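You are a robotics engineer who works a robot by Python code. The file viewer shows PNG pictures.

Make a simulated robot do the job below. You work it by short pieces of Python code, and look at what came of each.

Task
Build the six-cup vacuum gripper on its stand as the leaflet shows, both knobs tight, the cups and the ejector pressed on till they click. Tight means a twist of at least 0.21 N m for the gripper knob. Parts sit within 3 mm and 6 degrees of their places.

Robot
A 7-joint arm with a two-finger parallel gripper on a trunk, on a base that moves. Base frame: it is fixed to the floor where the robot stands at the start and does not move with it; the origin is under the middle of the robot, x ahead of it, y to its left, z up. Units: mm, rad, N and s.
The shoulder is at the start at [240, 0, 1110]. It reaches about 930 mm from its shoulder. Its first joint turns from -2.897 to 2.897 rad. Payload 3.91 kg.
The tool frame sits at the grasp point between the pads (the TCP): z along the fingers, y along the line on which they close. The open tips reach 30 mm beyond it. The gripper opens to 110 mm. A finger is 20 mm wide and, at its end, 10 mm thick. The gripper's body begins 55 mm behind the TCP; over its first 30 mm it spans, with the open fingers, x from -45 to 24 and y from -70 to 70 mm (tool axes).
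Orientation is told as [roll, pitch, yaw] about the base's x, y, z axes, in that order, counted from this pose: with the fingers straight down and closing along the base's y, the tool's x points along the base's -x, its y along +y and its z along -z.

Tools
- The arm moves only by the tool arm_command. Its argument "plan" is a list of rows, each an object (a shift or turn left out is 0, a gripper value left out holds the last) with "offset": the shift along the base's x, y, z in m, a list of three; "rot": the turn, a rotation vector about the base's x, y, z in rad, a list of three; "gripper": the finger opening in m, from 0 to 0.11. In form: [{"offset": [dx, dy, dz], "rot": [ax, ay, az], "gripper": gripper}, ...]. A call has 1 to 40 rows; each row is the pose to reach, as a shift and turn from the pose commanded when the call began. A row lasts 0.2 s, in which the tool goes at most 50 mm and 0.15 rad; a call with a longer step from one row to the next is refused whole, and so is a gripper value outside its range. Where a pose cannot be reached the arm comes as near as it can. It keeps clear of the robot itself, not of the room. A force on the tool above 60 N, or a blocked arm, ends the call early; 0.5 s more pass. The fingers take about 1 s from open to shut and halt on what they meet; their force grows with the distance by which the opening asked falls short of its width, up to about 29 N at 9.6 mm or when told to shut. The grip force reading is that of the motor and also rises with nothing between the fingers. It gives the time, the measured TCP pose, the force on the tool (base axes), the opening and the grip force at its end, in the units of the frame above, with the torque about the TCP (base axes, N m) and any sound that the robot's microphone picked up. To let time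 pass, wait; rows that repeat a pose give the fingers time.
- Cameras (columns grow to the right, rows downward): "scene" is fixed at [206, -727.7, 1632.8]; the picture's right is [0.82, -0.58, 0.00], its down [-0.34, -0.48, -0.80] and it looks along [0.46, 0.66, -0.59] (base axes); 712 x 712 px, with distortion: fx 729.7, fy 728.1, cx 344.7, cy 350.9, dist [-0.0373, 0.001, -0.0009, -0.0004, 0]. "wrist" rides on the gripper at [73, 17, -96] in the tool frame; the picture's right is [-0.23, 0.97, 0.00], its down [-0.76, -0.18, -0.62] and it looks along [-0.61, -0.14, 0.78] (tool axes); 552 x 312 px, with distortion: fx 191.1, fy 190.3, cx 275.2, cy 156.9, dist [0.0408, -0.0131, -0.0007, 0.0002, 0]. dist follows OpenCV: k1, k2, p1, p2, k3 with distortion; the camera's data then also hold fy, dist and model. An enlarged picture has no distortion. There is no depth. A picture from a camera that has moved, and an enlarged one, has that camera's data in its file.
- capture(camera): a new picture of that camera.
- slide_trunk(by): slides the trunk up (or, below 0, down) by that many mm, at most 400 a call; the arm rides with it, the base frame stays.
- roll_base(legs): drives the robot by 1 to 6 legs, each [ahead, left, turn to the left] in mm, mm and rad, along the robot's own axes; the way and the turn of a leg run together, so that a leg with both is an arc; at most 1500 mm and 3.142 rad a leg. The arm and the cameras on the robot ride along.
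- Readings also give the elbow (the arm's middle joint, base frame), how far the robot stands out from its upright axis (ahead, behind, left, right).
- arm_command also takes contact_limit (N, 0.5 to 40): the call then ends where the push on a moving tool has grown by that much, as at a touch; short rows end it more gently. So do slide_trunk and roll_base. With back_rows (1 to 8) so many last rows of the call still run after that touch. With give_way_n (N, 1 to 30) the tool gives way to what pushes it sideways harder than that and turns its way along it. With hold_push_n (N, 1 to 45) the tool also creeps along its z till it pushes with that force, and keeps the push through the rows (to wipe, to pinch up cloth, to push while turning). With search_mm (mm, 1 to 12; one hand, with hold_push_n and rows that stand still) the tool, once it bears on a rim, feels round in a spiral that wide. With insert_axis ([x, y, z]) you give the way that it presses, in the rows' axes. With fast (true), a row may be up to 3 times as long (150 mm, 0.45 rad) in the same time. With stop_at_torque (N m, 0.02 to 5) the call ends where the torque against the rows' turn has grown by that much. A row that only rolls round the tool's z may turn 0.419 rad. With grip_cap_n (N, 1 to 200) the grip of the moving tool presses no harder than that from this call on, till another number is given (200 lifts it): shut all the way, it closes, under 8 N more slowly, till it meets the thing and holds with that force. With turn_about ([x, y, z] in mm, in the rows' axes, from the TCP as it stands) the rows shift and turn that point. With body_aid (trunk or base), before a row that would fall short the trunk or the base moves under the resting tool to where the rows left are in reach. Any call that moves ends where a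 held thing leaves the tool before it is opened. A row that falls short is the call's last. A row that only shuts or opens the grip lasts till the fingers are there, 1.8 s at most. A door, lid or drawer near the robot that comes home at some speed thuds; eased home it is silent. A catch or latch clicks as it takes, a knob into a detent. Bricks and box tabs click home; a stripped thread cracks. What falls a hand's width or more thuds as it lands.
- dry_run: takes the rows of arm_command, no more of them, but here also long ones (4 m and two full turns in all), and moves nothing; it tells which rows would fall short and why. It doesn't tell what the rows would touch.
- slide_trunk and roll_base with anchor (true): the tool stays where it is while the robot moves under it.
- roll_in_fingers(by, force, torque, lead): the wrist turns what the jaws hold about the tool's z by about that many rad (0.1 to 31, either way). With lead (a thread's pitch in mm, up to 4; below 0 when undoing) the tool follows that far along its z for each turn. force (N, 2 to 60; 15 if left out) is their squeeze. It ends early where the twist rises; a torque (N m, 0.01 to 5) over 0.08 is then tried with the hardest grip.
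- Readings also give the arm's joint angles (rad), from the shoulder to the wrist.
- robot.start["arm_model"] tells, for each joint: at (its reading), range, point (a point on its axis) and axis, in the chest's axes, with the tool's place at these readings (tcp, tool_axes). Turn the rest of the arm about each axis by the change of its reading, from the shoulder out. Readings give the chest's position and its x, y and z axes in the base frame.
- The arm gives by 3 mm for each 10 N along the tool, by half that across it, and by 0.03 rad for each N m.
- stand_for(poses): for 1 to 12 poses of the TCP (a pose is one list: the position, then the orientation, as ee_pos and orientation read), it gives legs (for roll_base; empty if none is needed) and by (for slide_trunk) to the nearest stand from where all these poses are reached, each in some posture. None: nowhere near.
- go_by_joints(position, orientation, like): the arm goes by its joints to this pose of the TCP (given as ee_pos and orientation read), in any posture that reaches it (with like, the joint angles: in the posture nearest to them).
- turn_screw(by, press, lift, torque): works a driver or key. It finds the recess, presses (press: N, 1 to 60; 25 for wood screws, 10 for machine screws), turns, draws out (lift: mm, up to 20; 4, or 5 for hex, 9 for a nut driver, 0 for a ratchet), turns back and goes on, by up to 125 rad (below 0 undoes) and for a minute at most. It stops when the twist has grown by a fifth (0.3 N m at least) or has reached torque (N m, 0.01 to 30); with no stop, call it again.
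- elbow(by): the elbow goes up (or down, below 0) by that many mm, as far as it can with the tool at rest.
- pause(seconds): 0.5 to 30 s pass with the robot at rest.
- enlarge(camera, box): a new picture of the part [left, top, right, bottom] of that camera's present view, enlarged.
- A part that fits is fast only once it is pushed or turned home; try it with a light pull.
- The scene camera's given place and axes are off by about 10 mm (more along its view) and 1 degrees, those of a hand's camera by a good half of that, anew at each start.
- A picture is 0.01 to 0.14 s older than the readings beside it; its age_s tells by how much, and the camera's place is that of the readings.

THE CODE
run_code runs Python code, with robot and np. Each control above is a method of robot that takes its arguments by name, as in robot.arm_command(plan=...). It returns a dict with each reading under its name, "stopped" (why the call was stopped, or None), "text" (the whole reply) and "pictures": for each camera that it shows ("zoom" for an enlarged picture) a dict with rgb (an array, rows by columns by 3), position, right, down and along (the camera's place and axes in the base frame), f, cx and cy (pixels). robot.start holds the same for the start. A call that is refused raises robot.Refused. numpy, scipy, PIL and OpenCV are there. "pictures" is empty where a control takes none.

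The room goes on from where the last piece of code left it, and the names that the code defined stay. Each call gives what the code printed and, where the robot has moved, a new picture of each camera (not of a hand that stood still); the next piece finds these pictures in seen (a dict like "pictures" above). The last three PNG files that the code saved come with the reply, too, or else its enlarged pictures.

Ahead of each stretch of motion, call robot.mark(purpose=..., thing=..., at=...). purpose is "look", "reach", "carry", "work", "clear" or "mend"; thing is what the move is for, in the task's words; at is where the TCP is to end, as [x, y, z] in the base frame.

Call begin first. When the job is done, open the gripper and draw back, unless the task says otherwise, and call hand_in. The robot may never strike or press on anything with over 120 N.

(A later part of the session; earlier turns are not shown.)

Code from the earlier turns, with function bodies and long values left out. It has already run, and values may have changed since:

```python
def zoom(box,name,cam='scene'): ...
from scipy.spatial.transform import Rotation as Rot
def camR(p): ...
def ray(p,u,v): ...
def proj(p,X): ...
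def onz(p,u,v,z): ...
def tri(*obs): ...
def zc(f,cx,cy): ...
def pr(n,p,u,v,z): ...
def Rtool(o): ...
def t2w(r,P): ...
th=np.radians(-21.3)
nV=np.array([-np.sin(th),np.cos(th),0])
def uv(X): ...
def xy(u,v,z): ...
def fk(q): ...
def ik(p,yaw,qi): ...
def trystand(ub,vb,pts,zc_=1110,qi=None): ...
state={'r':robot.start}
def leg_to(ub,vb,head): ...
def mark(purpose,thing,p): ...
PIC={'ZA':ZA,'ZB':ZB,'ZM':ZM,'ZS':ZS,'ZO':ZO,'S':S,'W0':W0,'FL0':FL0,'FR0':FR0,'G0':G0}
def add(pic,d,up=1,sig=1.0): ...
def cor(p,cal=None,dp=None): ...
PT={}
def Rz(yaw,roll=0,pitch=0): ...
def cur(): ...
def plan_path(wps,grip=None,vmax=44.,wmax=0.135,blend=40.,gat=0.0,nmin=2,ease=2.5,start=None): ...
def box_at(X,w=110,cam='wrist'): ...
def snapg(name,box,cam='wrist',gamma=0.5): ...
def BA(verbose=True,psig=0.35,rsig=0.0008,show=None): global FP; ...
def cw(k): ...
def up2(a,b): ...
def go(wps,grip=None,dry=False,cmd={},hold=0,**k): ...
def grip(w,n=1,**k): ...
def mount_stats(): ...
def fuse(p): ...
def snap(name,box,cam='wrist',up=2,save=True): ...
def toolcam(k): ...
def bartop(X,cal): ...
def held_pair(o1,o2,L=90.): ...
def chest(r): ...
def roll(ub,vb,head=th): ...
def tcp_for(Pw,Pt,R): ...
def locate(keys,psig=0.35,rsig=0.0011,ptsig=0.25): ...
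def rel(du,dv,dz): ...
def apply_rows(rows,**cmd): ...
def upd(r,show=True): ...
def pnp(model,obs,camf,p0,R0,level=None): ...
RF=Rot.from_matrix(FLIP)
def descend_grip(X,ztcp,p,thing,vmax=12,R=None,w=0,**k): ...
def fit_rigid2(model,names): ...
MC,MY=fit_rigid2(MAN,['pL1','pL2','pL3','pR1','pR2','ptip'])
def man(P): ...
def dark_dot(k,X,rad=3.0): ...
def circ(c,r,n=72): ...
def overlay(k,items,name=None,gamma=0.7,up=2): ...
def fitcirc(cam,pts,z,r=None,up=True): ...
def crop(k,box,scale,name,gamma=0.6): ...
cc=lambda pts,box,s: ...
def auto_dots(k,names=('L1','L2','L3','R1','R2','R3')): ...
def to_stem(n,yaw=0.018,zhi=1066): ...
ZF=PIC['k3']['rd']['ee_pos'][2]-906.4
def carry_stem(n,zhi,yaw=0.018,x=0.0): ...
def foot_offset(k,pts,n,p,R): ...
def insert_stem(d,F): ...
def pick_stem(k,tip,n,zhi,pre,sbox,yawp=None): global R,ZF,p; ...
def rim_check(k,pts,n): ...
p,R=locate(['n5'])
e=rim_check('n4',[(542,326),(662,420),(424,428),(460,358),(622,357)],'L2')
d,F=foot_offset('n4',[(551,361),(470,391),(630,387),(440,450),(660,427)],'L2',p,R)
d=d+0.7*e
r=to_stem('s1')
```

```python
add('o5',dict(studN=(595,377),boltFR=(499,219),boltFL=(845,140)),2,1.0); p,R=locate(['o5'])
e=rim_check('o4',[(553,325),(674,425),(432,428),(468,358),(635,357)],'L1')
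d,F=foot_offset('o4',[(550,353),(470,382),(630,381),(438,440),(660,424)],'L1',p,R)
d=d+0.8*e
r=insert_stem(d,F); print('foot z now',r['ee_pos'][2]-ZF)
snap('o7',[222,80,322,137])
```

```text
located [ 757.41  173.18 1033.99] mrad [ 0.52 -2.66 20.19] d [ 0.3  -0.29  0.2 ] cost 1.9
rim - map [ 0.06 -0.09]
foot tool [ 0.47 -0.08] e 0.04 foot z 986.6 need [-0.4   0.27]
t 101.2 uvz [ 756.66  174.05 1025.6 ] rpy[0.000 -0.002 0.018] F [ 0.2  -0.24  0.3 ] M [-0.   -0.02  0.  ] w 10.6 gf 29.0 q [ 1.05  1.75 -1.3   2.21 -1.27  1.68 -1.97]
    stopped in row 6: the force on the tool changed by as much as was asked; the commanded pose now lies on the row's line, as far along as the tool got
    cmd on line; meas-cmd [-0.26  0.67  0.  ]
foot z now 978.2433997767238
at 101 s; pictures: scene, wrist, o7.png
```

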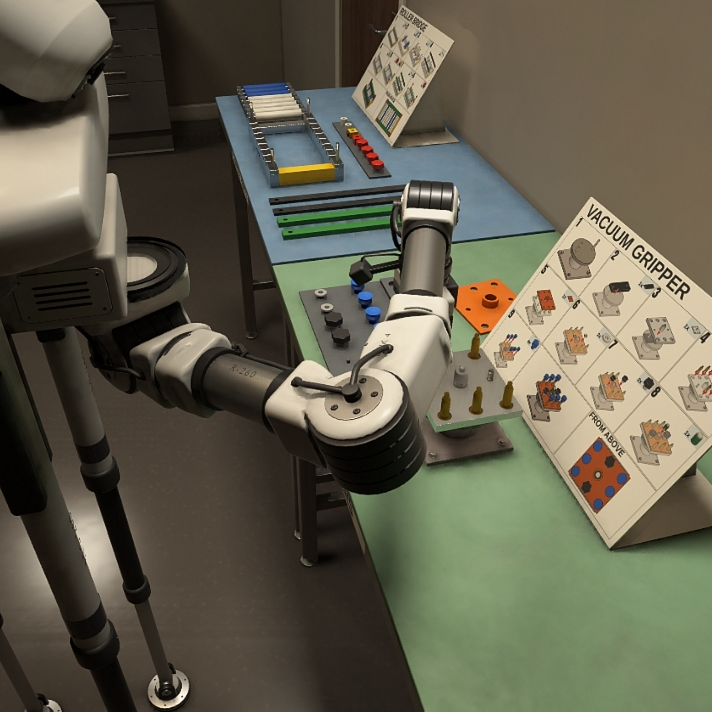

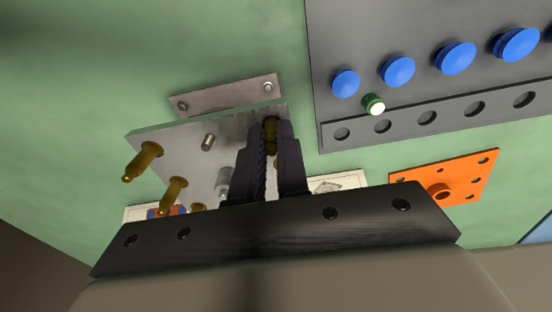

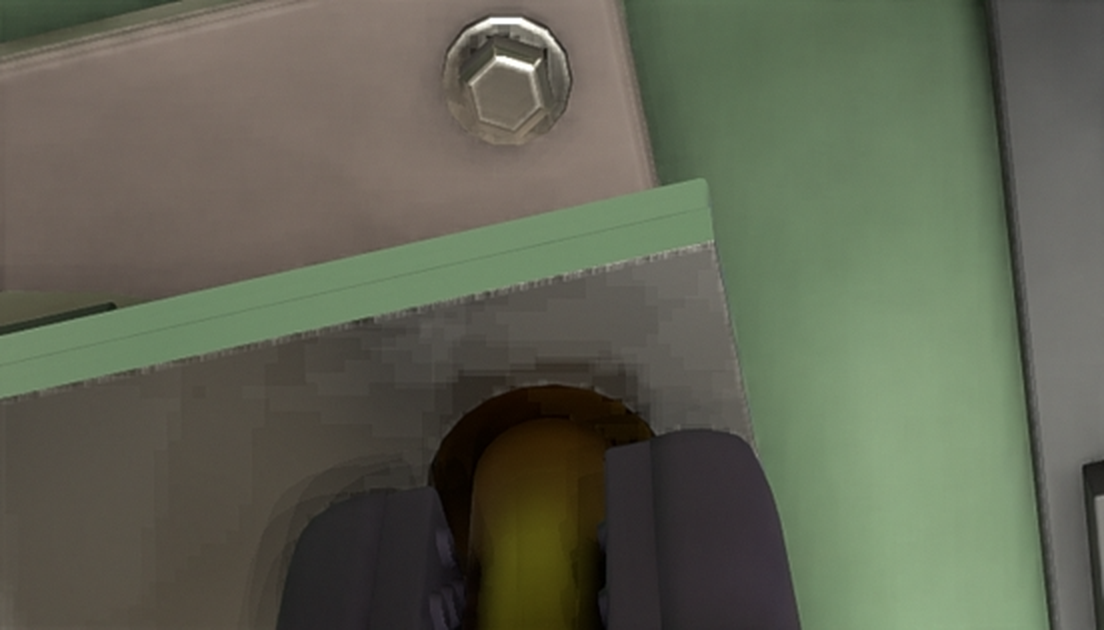

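```python
Sx=cw('S'); BL=onz(Sx,479,349,901); BR=onz(Sx,610,549,901); o,d=ray(Sx,591,198); t=(BL@nV-o@nV)/(d@nV); print(uv(BL),uv(BR),'TL',uv(o+t*d))
oc=(PT['ohN']+PT['ohF'])/2; dd=uv(PT['ohF'])-uv(PT['ohN']); OY=np.arctan2(dd[1],dd[0]); print(uv(oc),OY)
ex=(PT['ohF']-PT['ohN']); ex[2]=0; ex/=np.linalg.norm(ex); ey=np.cross([0,0,1],ex)
for n in ['ohN','ohF','oL1','oL2','oL3','oR1','oR2','oR3','oFL','oFR','oBL','oBR','oc']: d=PT[n]-oc; print(n,np.array([d@ex,d@ey,d[2]]))
mark('clear','brass stem',rel(0,0,38)); r=grip(28)
mark('reach','orange plate',[oc[0],oc[1],937])
u0,v0,_=uv(oc)
r=go([(rel(0,0,42),None),(xy(860,365,1062),Rz(0.1)),(xy(u0,v0,1015),Rz(OY)),(xy(u0,v0,965),Rz(OY))],grip=50,gat=0.25,blend=[8,70,25],vmax=42)
print('elbow',uv(r['elbow']))
snap('p1',[150,0,400,190])
```

```text
[908.97 289.98 901.  ] [ 914.56 -133.16  901.  ] TL [1056.78  289.98 1161.06]
[976.37 408.71 904.65] 0.1630278892839693
ohN [-45.1   -0.    -0.02]
ohF [45.1  -0.    0.02]
oL1 [-44.28  56.04  -0.04]
oL2 [ 0.09 56.11 -0.04]
oL3 [44.6  55.99  0.1 ]
oR1 [-44.39 -55.9   -0.12]
oR2 [  0.04 -55.94   0.03]
oR3 [ 44.45 -56.11  -0.06]
oFL [-61.64  72.29  -0.41]
oFR [-61.69 -71.48  -0.62]
oBL [62.31 71.74 -0.46]
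oBR [ 62.25 -71.46   0.47]
oc [ 0.09  0.19 14.88]
t 101.9 uvz [ 756.66  174.05 1025.6 ] rpy[0.000 -0.002 0.018] F [-1.06 -0.31 -1.1 ] M [ 0.01 -0.02 -0.01] w 28.4 gf 0.1 q [ 1.05  1.75 -1.3   2.21 -1.27  1.68 -1.97]
    mean force: [0.05, -0.16, 0.14]
    meas-cmd uvz [-0.26  0.67  0.  ] mrad [ 0.02 -0.95 -0.86]
t 105.0 uvz [976.33 408.99 964.5 ] rpy[-0.001 0.009 0.163] F [-0.2   0.24  0.  ] M [-0.01  0.01 -0.04] w 50.7 gf 0.0 q [ 0.13  1.69 -1.59  1.11 -1.45  1.61 -2.33]
    meas-cmd uvz [-0.04  0.28 -0.5 ] mrad [-2.45  8.72 -0.27]
elbow [ 746.9   129.45 1153.7 ]
at 105 s; pictures: scene, wrist, p1.png
```

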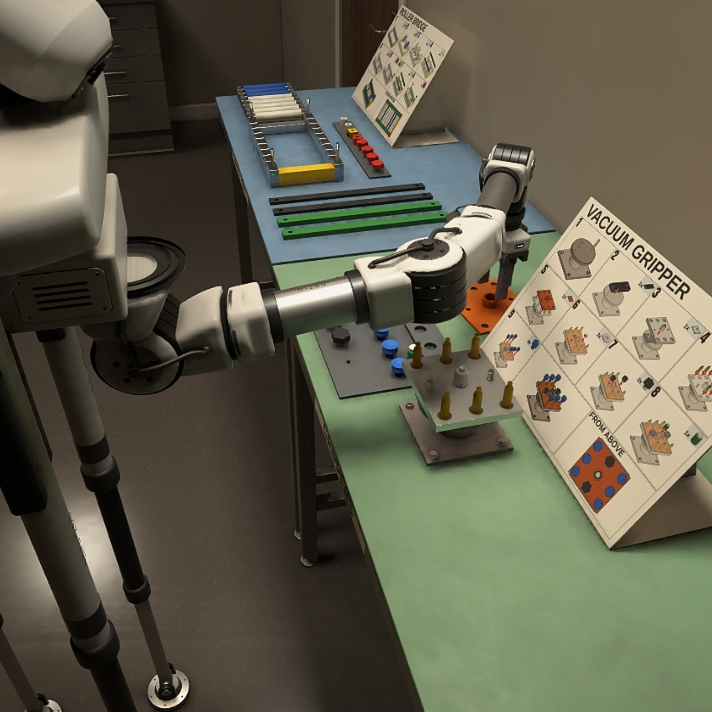

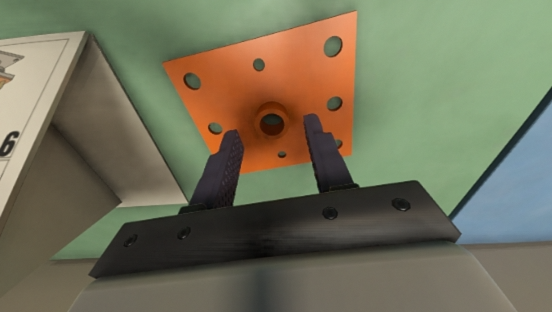

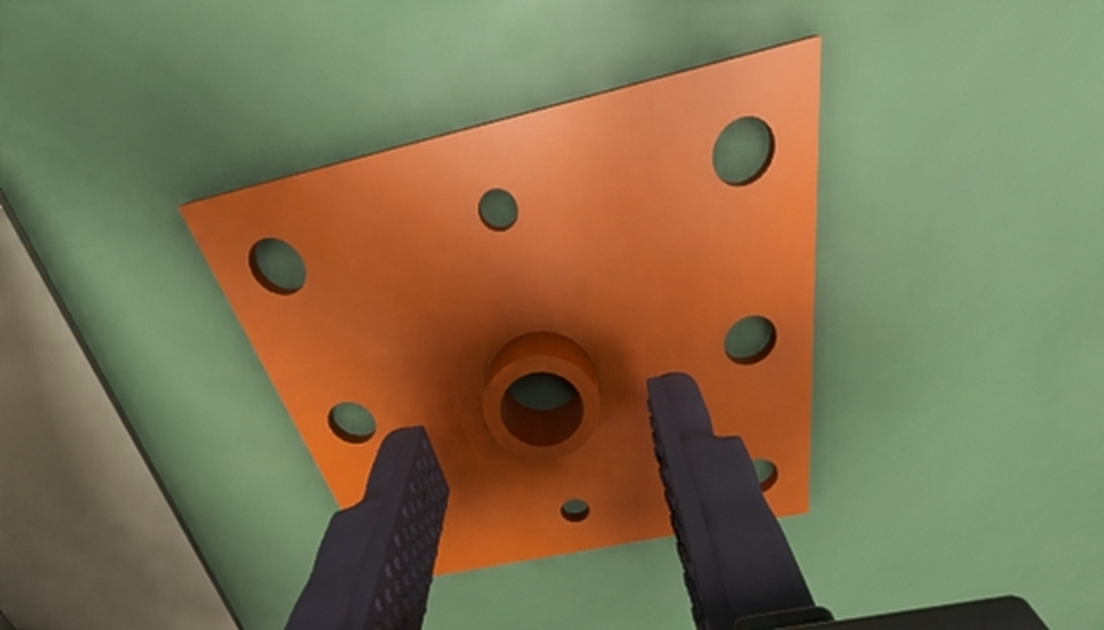

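```python
snap('p2',[395,320,530,455],'scene')
add('p1',dict(ohN=(498,209.5),ohF=(575,510),oL1=(743.5,150.5),oL2=(750,340),oR1=(277.5,266),oR2=(352,422.5),oFL=(821,38),oFR=(179,208),oBL=(808,512)),2)
p,R=locate(['p1'])
r=descend_grip(oc,937.2,p,'orange plate',R=Rz(OY))
snap('p3',[150,0,400,190])
```

```text
located [975.84 409.22 964.01] mrad [ -1.49   8.6  162.83] d [ 0.17 -0.02  0.  ] cost 3.6
t 106.7 uvz [976.84 408.22 939.3 ] rpy[-0.002 0.000 0.164] F [-0.   -0.54  0.3 ] M [-0.01 -0.03 -0.01] w 50.7 gf 0.1 q [ 0.14  1.66 -1.62  1.13 -1.47  1.57 -2.31]
    meas-cmd uvz [-0.05 -0.08  1.29] mrad [-1.97 -0.33  0.73]
t 107.6 uvz [976.99 408.39 939.2 ] rpy[-0.002 0.000 0.164] F [ 0.17 -0.15  1.3 ] M [0. 0. 0.] w 29.7 gf 29.5 q [ 0.14  1.66 -1.62  1.13 -1.47  1.57 -2.31]
    mean force: [0.32, 0.06, -0.2]
    meas-cmd uvz [0.12 0.11 0.74] mrad [-1.28 -0.21  0.47]
at 108 s; pictures: scene, wrist, p2.png, p3.png
```

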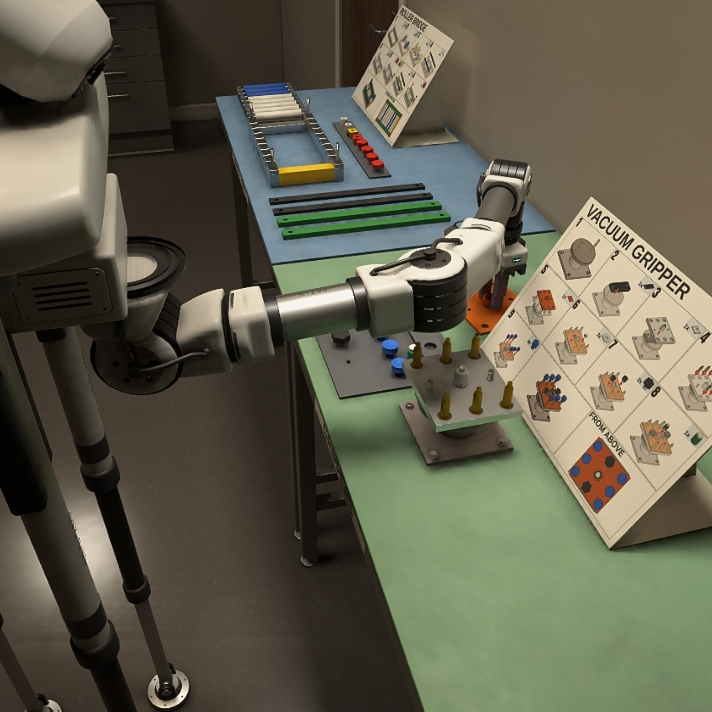

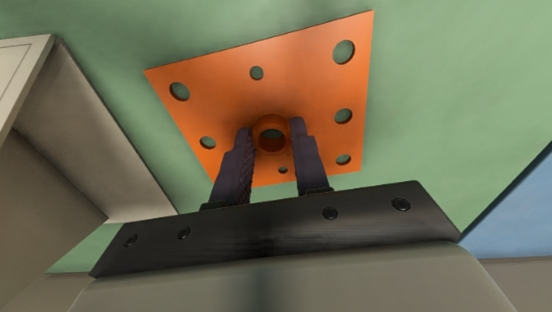

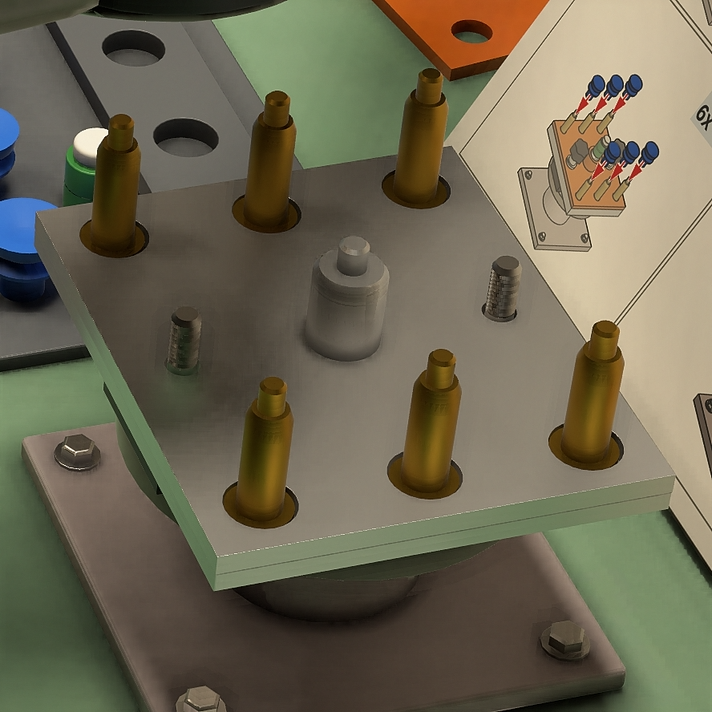

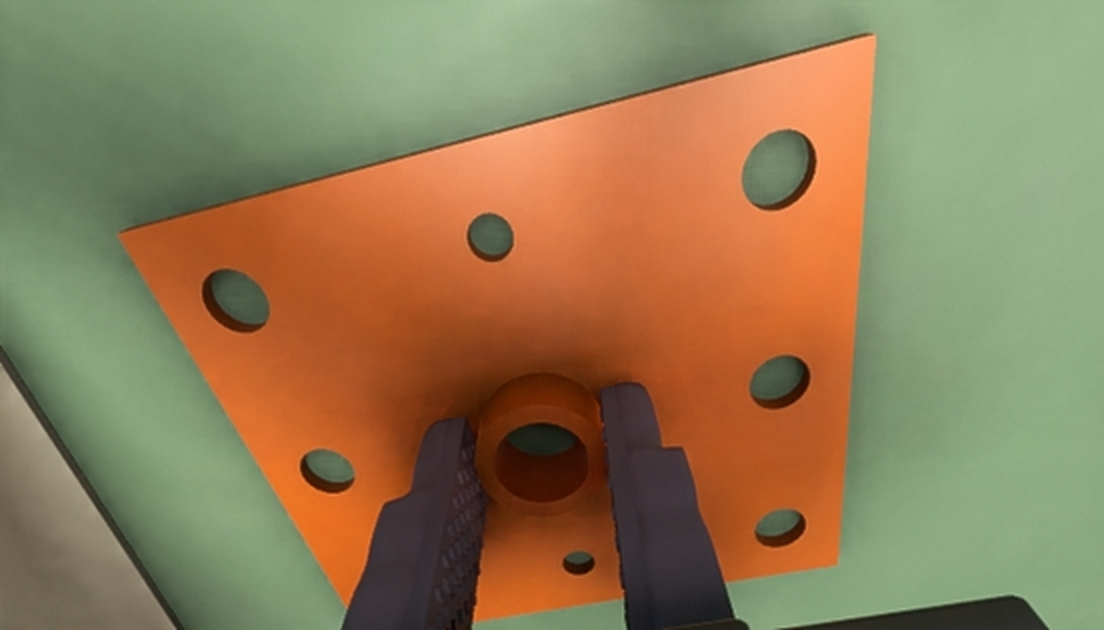

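```python
ORG=dict(ohN=(-45,0,0),ohF=(45,0,0),oL1=(-44.5,56,0),oL2=(0,56,0),oL3=(44.5,56,0),oR1=(-44.5,-56,0),oR2=(0,-56,0),oR3=(44.5,-56,0),oFL=(-62,72,0),oFR=(-62,-72,0),oBL=(62,72,0),oBR=(62,-72,0))
ob=[('p3',n,*q) for n,q in dict(ohN=(490.5,237),ohF=(578.5,563),oL1=(779,169.5),oL2=(779.5,381),oL3=(780,527),oR1=(236,300),oR2=(327.5,470.5),oFL=(876,36),oFR=(119,235),oBL=(837,564)).items()]
po,Ro=pnp(ORG,ob,toolcam,[0,0,34],RF); print(po,(Ro*RF).as_rotvec()*1000)
print('hole r',fitcirc(toolcam('p3'),[(742,175),(816,163),(787,129),(771,210)],po[2]))
for n,q in dict(L1=(121,120),L2=(278,97),L3=(431,74),R1=(273,384),R2=(442,356),R3=(605,327)).items():
    X=onz(cw('p2'),*q,1023); print(n,uv(X),(uv(X)-uv(PT['q'+n]))[:2])
Ro_w=Rz(MY); Rtg=Ro_w*Ro.inv()*RF
tg=tcp_for(xy(MC[0],MC[1],1023+4+5),po,Rtg); print(uv(tg),Rtg.as_euler('xyz')-[0,0,th])
mark('carry','orange plate',tg-[0,0,43])
a=state['cmd'][0].copy(); a[2]=1000; b=tg.copy(); b[2]=1088
r=go([(a,None),(xy(850,385,1088),Rz(0.08)),(b,Rtg),(tg,Rtg)],blend=[35,60,16],vmax=40)
snap('q1',[150,0,400,190]); snap('q2',[300,25,400,82]); snap('q3',[140,62,240,119])
```

```text
pnp rms 0.45
[-0.17  0.07 33.93] [-0.18 -2.83  2.1 ]
hole r (array([44.28, 56.17,  6.81]), np.float64(0.00714362190540907))
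L1 [ 755.81  173.86 1023.  ] [-0.86  0.48]
L2 [ 800.56  174.42 1023.  ] [-0.6   0.01]
L3 [ 845.02  175.23 1023.  ] [-0.63 -0.2 ]
R1 [ 758.68   61.32 1023.  ] [-0.57 -0.1 ]
R2 [ 803.27   62.09 1023.  ] [-0.46 -0.35]
R3 [ 847.41   63.58 1023.  ] [-0.81  0.12]
[ 802.38  118.36 1065.93] [-0.    0.    0.03]
t 111.0 uvz [ 803.02  119.57 1066.7 ] rpy[0.002 0.004 0.027] F [ 0.12 -0.6  -2.5 ] M [-0.01 -0.   -0.01] w 29.7 gf 28.9 q [ 1.11  1.82 -1.28  2.01 -1.22  1.72 -2.21]
    meas-cmd uvz [0.64 1.21 0.77] mrad [2.14 1.23 1.65]
at 111 s; pictures: scene, wrist, q1.png, q2.png, q3.png
```

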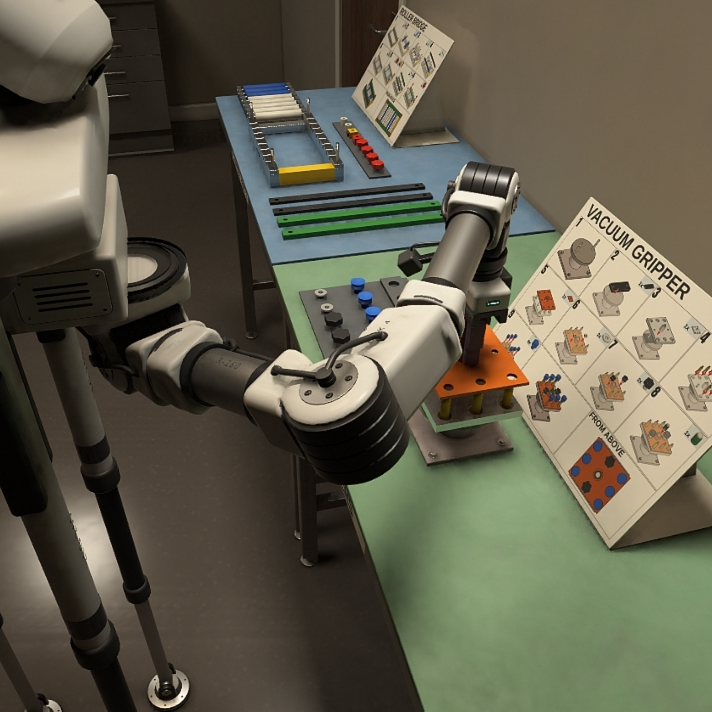

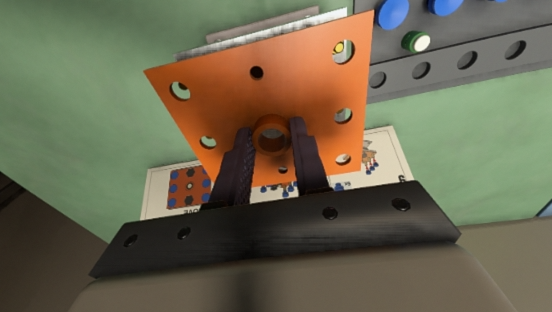

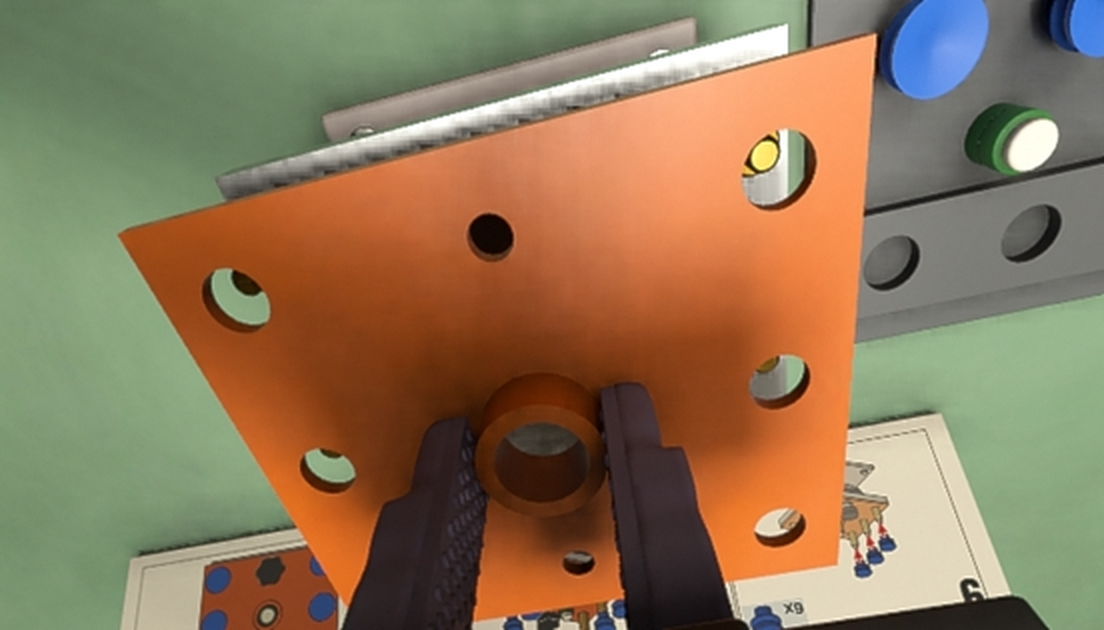

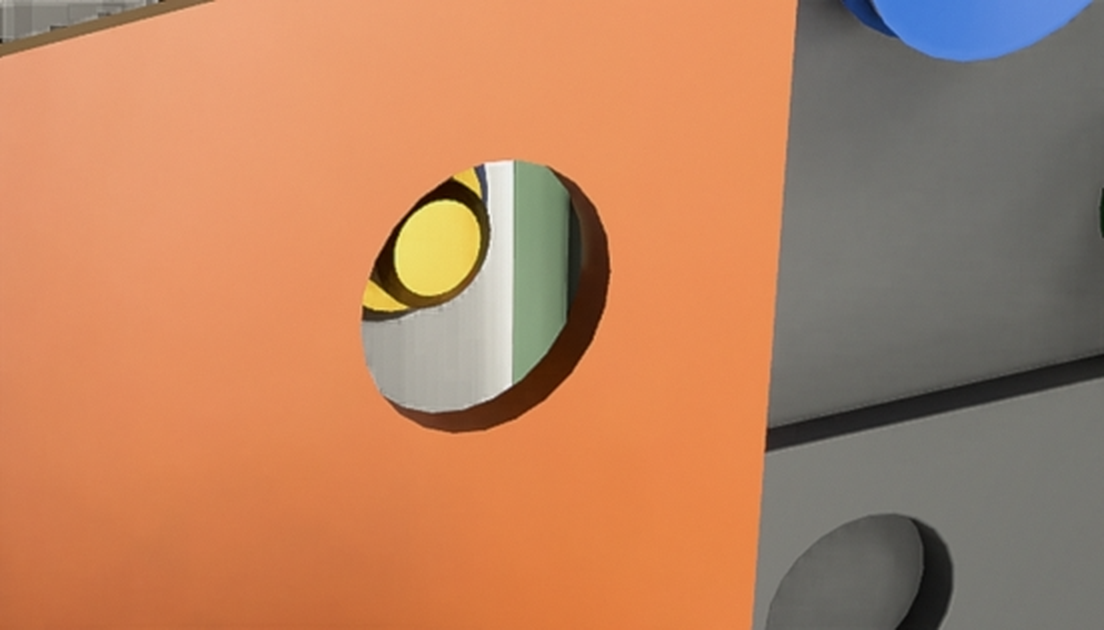

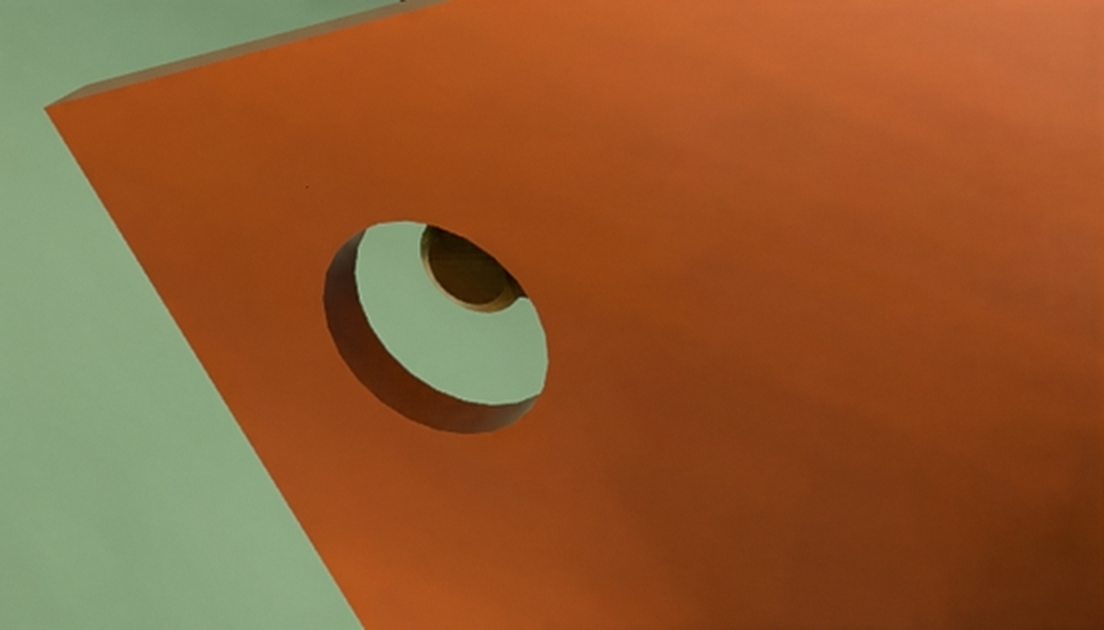

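```python
a,b=held_pair(('q2',437,248),('q3',468,266),112.); print('tips',a,b)
for n in ('oL1','oR1'): print(n,po+Ro.apply(ORG[n]))
print('holes',fitcirc(toolcam('q2'),[(361,322),(610,268),(512,160),(462,432)],po[2]),fitcirc(toolcam('q3'),[(323,295),(549,358),(402,221),(470,433)],po[2]))
for n in ('L1','L2','L3','R1','R2','R3'): PT['t'+n]=PT['q'+n]+[0,0,45.2]
PT['qFL']=man((-61.9,72,0)); PT['qFR']=man((-61.9,-72,0))
add('q2',dict(tL1=(437,248)),2,1.5); add('q3',dict(tR1=(468,266)),2,1.5); add('q1',dict(qFL=(787,28),qFR=(216,182),rk6=(891,263),ej=(1032,146)),2,1.2)
p,R=locate(['q1','q2','q3']); Rt=R*RF
for n in ('L1','L2','L3','R1','R2','R3'):
    X=p+Rt.apply(po+Ro.apply(np.array(ORG['o'+n])-[0,0,5])); print(n,uv(X)-uv(PT['t'+n]))
print('plate rot',((Rt*Ro).as_euler('xyz')-[0,0,th+MY])*1000)
```

```text
tips [45.62 55.72 42.09] [ 45.82 -56.28  42.09]
oL1 [44.21 56.17 34.04]
oR1 [ 44.45 -55.83  34.07]
holes (array([44.16, 56.24,  6.89]), np.float64(0.0034450423077698744)) (array([ 44.37, -55.97,   6.89]), np.float64(0.027797271004372348))
located [ 803.27  118.95 1066.08] mrad [ 2.34  4.54 27.39] d [ 0.14 -0.47 -0.1 ] cost 15.1
L1 [0.7  0.59 4.35]
L2 [0.7  0.69 4.27]
L3 [0.69 0.79 4.19]
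R1 [0.95 0.59 4.07]
R2 [0.95 0.69 3.99]
R3 [0.95 0.79 3.91]
plate rot [2.51 1.72 2.28]
at 111 s; pictures: none, as the robot has not moved
```

```python
Rn=Rot.from_rotvec([-0.0015,-0.001,-0.002])*state['cmd'][1]
r=go([(rel(-1.25,-0.55,-2),Rn),(rel(-1.25,-0.55,-45.5),Rn)],vmax=4.5,blend=0.5,ease=1.5,cmd=dict(contact_limit=5))
print('plate bottom',r['ee_pos'][2]-po[2]-5)
snap('q4',[150,0,400,190]); snap('q5',[405,330,545,470],'scene')
```

```text
t 114.2 uvz [ 801.55  118.67 1023.6 ] rpy[0.002 0.004 0.027] F [-0.87  0.3  -1.8 ] M [ 0.01 -0.04  0.02] w 29.7 gf 29.1 q [ 1.12  1.76 -1.36  2.06 -1.3   1.66 -2.19]
    stopped in row 12: the force on the tool changed by as much as was asked; the commanded pose now lies on the row's line, as far along as the tool got
    cmd on line; meas-cmd [0.19 0.44 0.  ]
plate bottom 984.670935549445
at 114 s; pictures: scene, wrist, q4.png, q5.png
```

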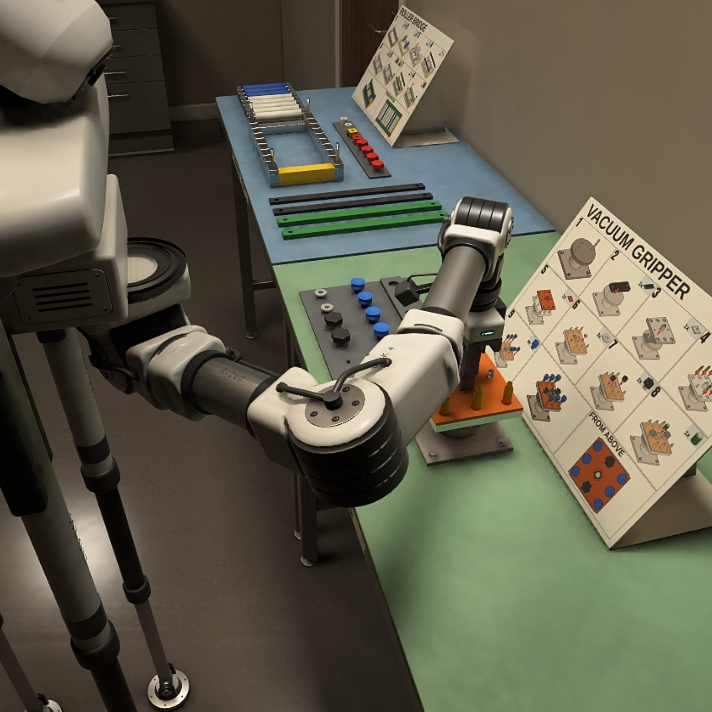

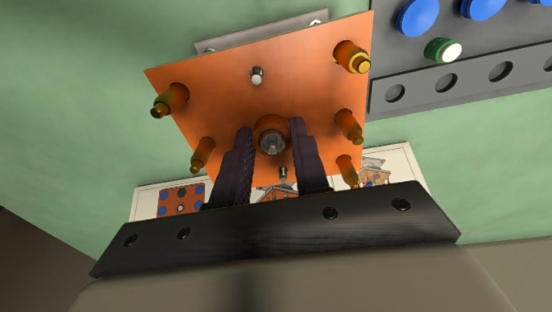

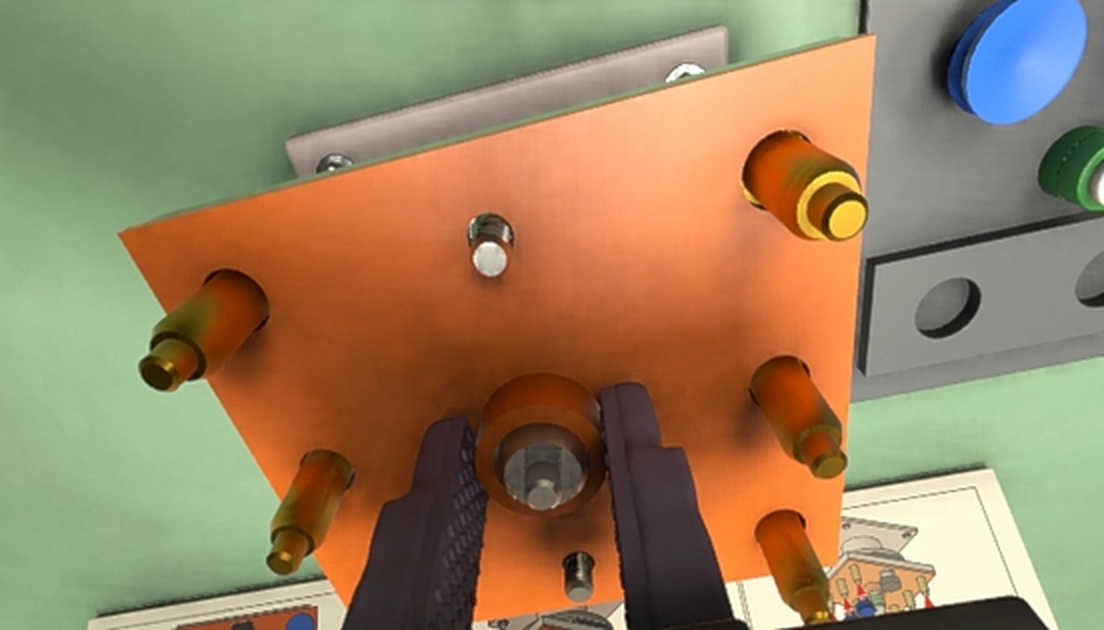

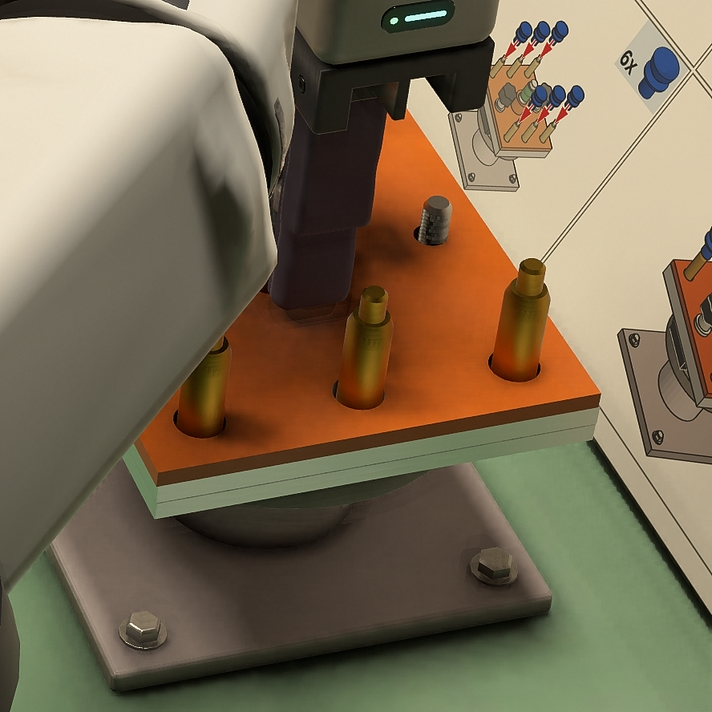

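```python
add('q4',dict(studN=(489,258),studF=(579,591),tL1=(848,218),tR1=(158,375),tR2=(282,565),tL2=(830,465)),2,1.0)
w=PT['w2']; print(uv(w),uv(PT['w1']))
print('washer r',fitcirc(cw('ZA'),[(153,248),(226,249),(189,229),(189,268)],w[2],up=False))
mark('clear','orange plate',rel(0,0,40)); r=grip(40)
mark('reach','washer',[w[0],w[1],942])
u0,v0,_=uv(w)
r=go([(rel(0,0,46),None),(xy(u0+8,v0-25,1060),Rz(0.018)),(xy(u0,v0,990),Rz(0.018)),(xy(u0,v0,962),Rz(0.018))],grip=33,gat=0.3,blend=[8,50,12],vmax=44)
print('elbow',uv(r['elbow']))
snap('r1',[222,75,322,132]); snap('r2',[110,20,380,172])
```

```text
[682.61 447.71 916.4 ] [681.79 497.67 916.4 ]
washer r (array([798.77, 169.17,  10.7 ]), np.float64(0.2166542424978708))
t 115.0 uvz [ 801.64  118.71 1023.7 ] rpy[0.002 0.004 0.027] F [-1.38 -0.32  0.  ] M [-0.03 -0.06  0.02] w 39.5 gf 0.0 q [ 1.12  1.76 -1.36  2.06 -1.3   1.66 -2.19]
    mean force: [-0.13, 0.01, -0.92]
    meas-cmd uvz [0.29 0.47 0.1 ] mrad [2.43 2.27 3.07]
t 118.1 uvz [680.73 448.09 960.5 ] rpy[-0.003 0.003 0.021] F [-0.93  0.18 -0.3 ] M [ 0.    0.   -0.01] w 32.7 gf 0.1 q [ 0.25  1.79 -1.55  2.08 -1.36  1.48 -1.33]
    meas-cmd uvz [-1.87  0.38 -1.5 ] mrad [-3.06  2.94  2.76]
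elbow [ 737.74   92.93 1190.8 ]
at 118 s; pictures: scene, wrist, r1.png, r2.png
```

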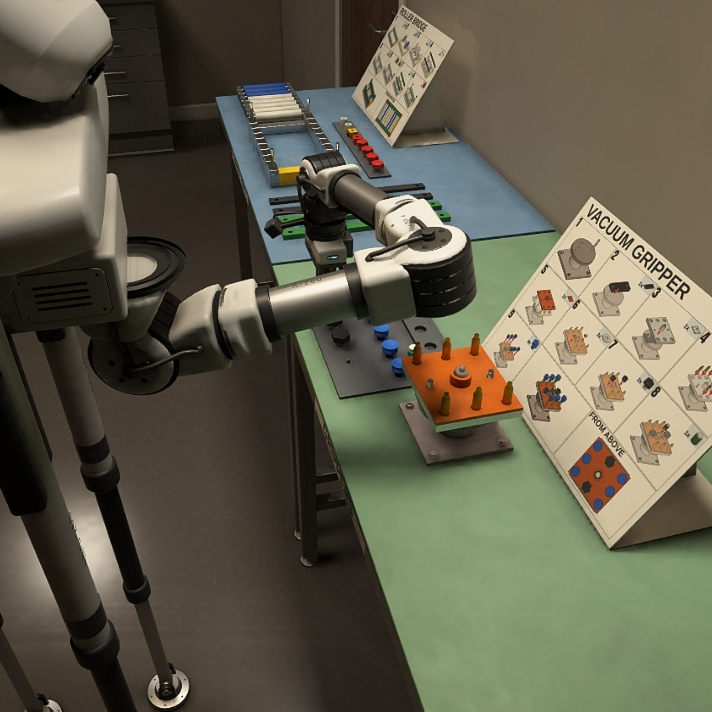

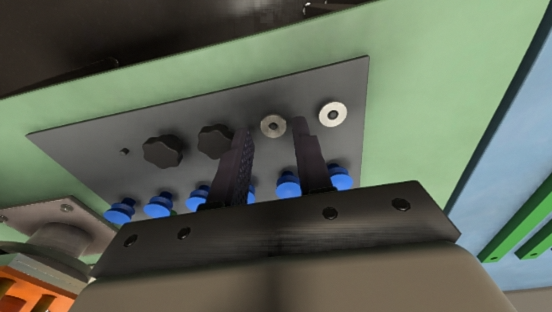

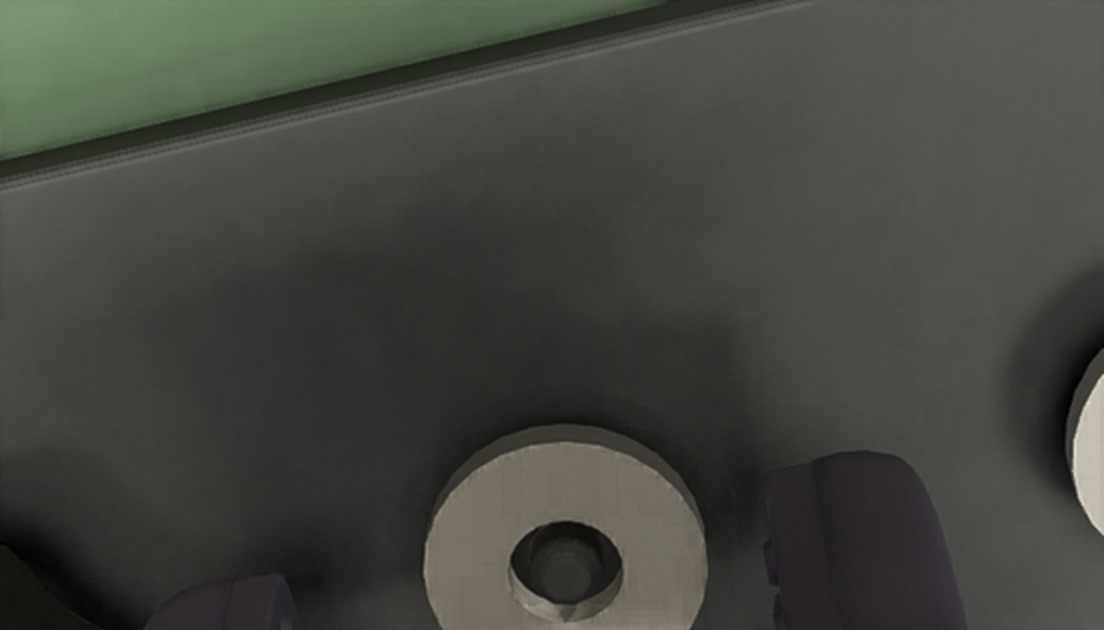

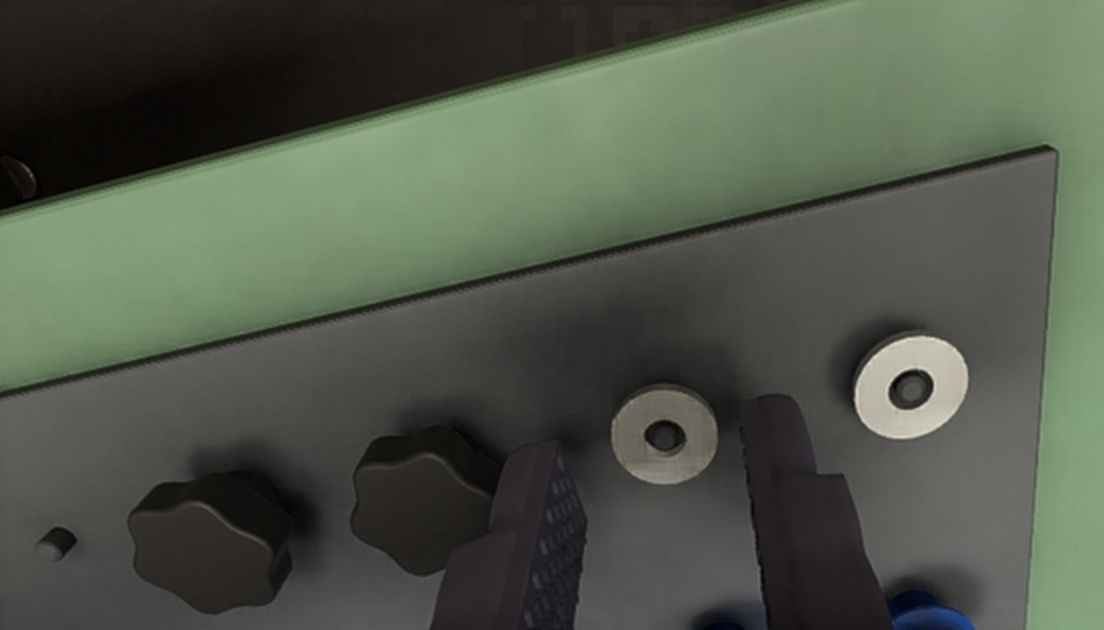

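```python
add('r1',dict(w2=(566,571)),2,2); add('r2',dict(w1=(911,388),trFL=(1058,154)),2,1)
p,R=locate(['r1','r2'])
print(fitcirc(cw('r1'),[(423,565),(708,565),(567,441),(465,478),(668,478)],916.4),fitcirc(cw('r1'),[(509,570),(624,570),(567,521),(566,621)],916.4))
w=onz(cw('r1'),*up2(566,571),916.4); print(uv(w))
r=descend_grip(w,942.0,p,'washer',vmax=8)
snap('r3',[222,100,322,157]); ZW=PIC['r3']['rd']['ee_pos'][2]-916.4; print('washer top in tool',ZW)
def carry_to(thing,X,ztcp,zhi,zend,yaw=0.018,blend=(45,15)):
    tg=np.array(X,float).copy(); tg[2]=ztcp; a=state['cmd'][0].copy(); a[2]=zhi; b=tg.copy(); b[2]=zhi
    mark('carry',thing,[tg[0],tg[1],zend])
    return go([(a,None),(b,Rz(yaw)),(tg,Rz(yaw))],blend=list(blend),vmax=44)
```

```text
located [680.39 447.51 959.79] mrad [-2.77  2.54 19.88] d [-0.43 -0.17 -0.02] cost 2.4
(array([798.82, 169.24,  11.04]), np.float64(0.06590190729837175)) (array([798.86, 169.25,   4.43]), np.float64(0.025893473625799857))
[682.73 447.86 916.4 ]
t 119.4 uvz [684.15 447.59 942.2 ] rpy[-0.005 0.005 0.021] F [-0.24  0.34 -0.7 ] M [ 0.02 -0.   -0.03] w 32.7 gf 0.1 q [ 0.24  1.77 -1.59  2.08 -1.4   1.46 -1.34]
    meas-cmd uvz [-0.15 -0.6  -1.49] mrad [-4.03  3.87  1.8 ]
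t 120.0 uvz [684.15 447.59 942.1 ] rpy[-0.005 0.005 0.021] F [-0.45 -0.5   1.3 ] M [0.01 0.01 0.  ] w 21.0 gf 29.2 q [ 0.24  1.77 -1.59  2.08 -1.4   1.46 -1.34]
    mean force: [-0.01, -0.24, -0.38]
    meas-cmd uvz [-0.1  -0.39 -1.07] mrad [-2.62  2.52  1.17]
washer top in tool 25.106148859049767
at 120 s; pictures: scene, wrist, r3.png
```

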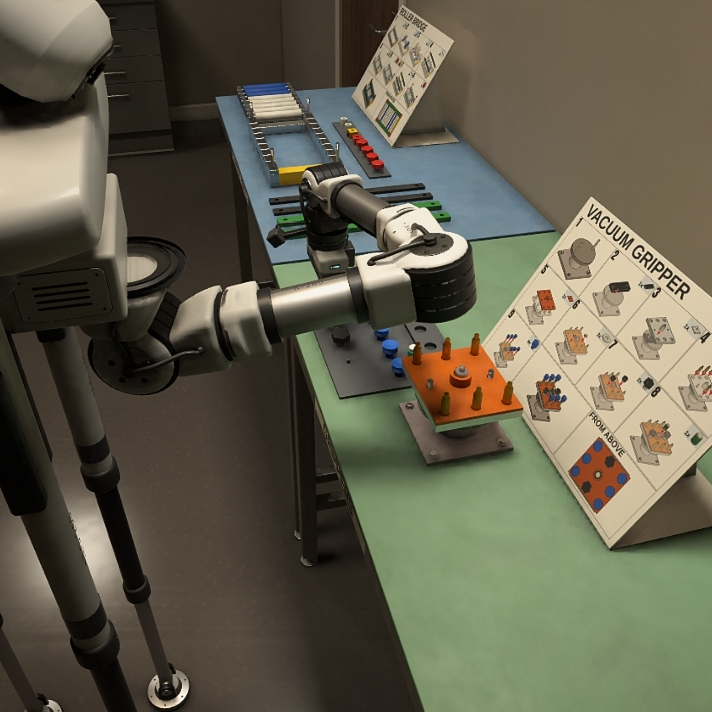

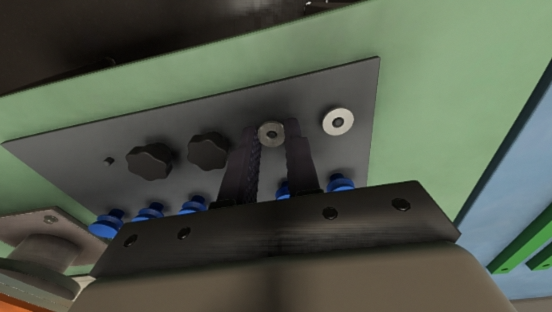

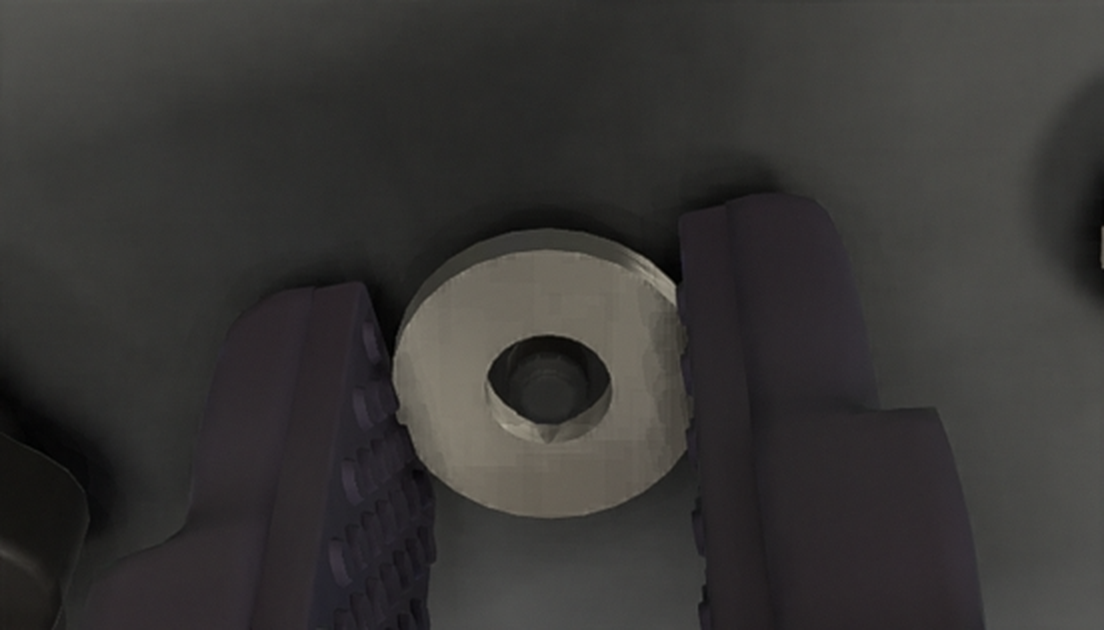

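```python
wt=onz(toolcam('r3'),*up2(548.5,389),ZW); print(wt)
r=carry_to('washer',PT['studF']+xy(wt[0],0,0),1031.5,1070,1018)
snap('r4',[222,100,322,157]); snap('r5',[130,0,400,190]); snap('r6',[445,330,535,420],'scene')
```

```text
[ 0.73 -0.02 25.11]
t 123.1 uvz [ 848.04  119.73 1031.1 ] rpy[0.000 -0.005 0.011] F [ 0.09 -0.5   0.5 ] M [ 0.01 -0.01  0.03] w 21.0 gf 29.1 q [ 1.03  1.78 -1.39  1.9  -1.32  1.67 -2.25]
    meas-cmd uvz [ 0.    0.43 -0.4 ] mrad [ 0.07 -5.   -7.24]
at 123 s; pictures: scene, wrist, r4.png, r5.png, r6.png
```

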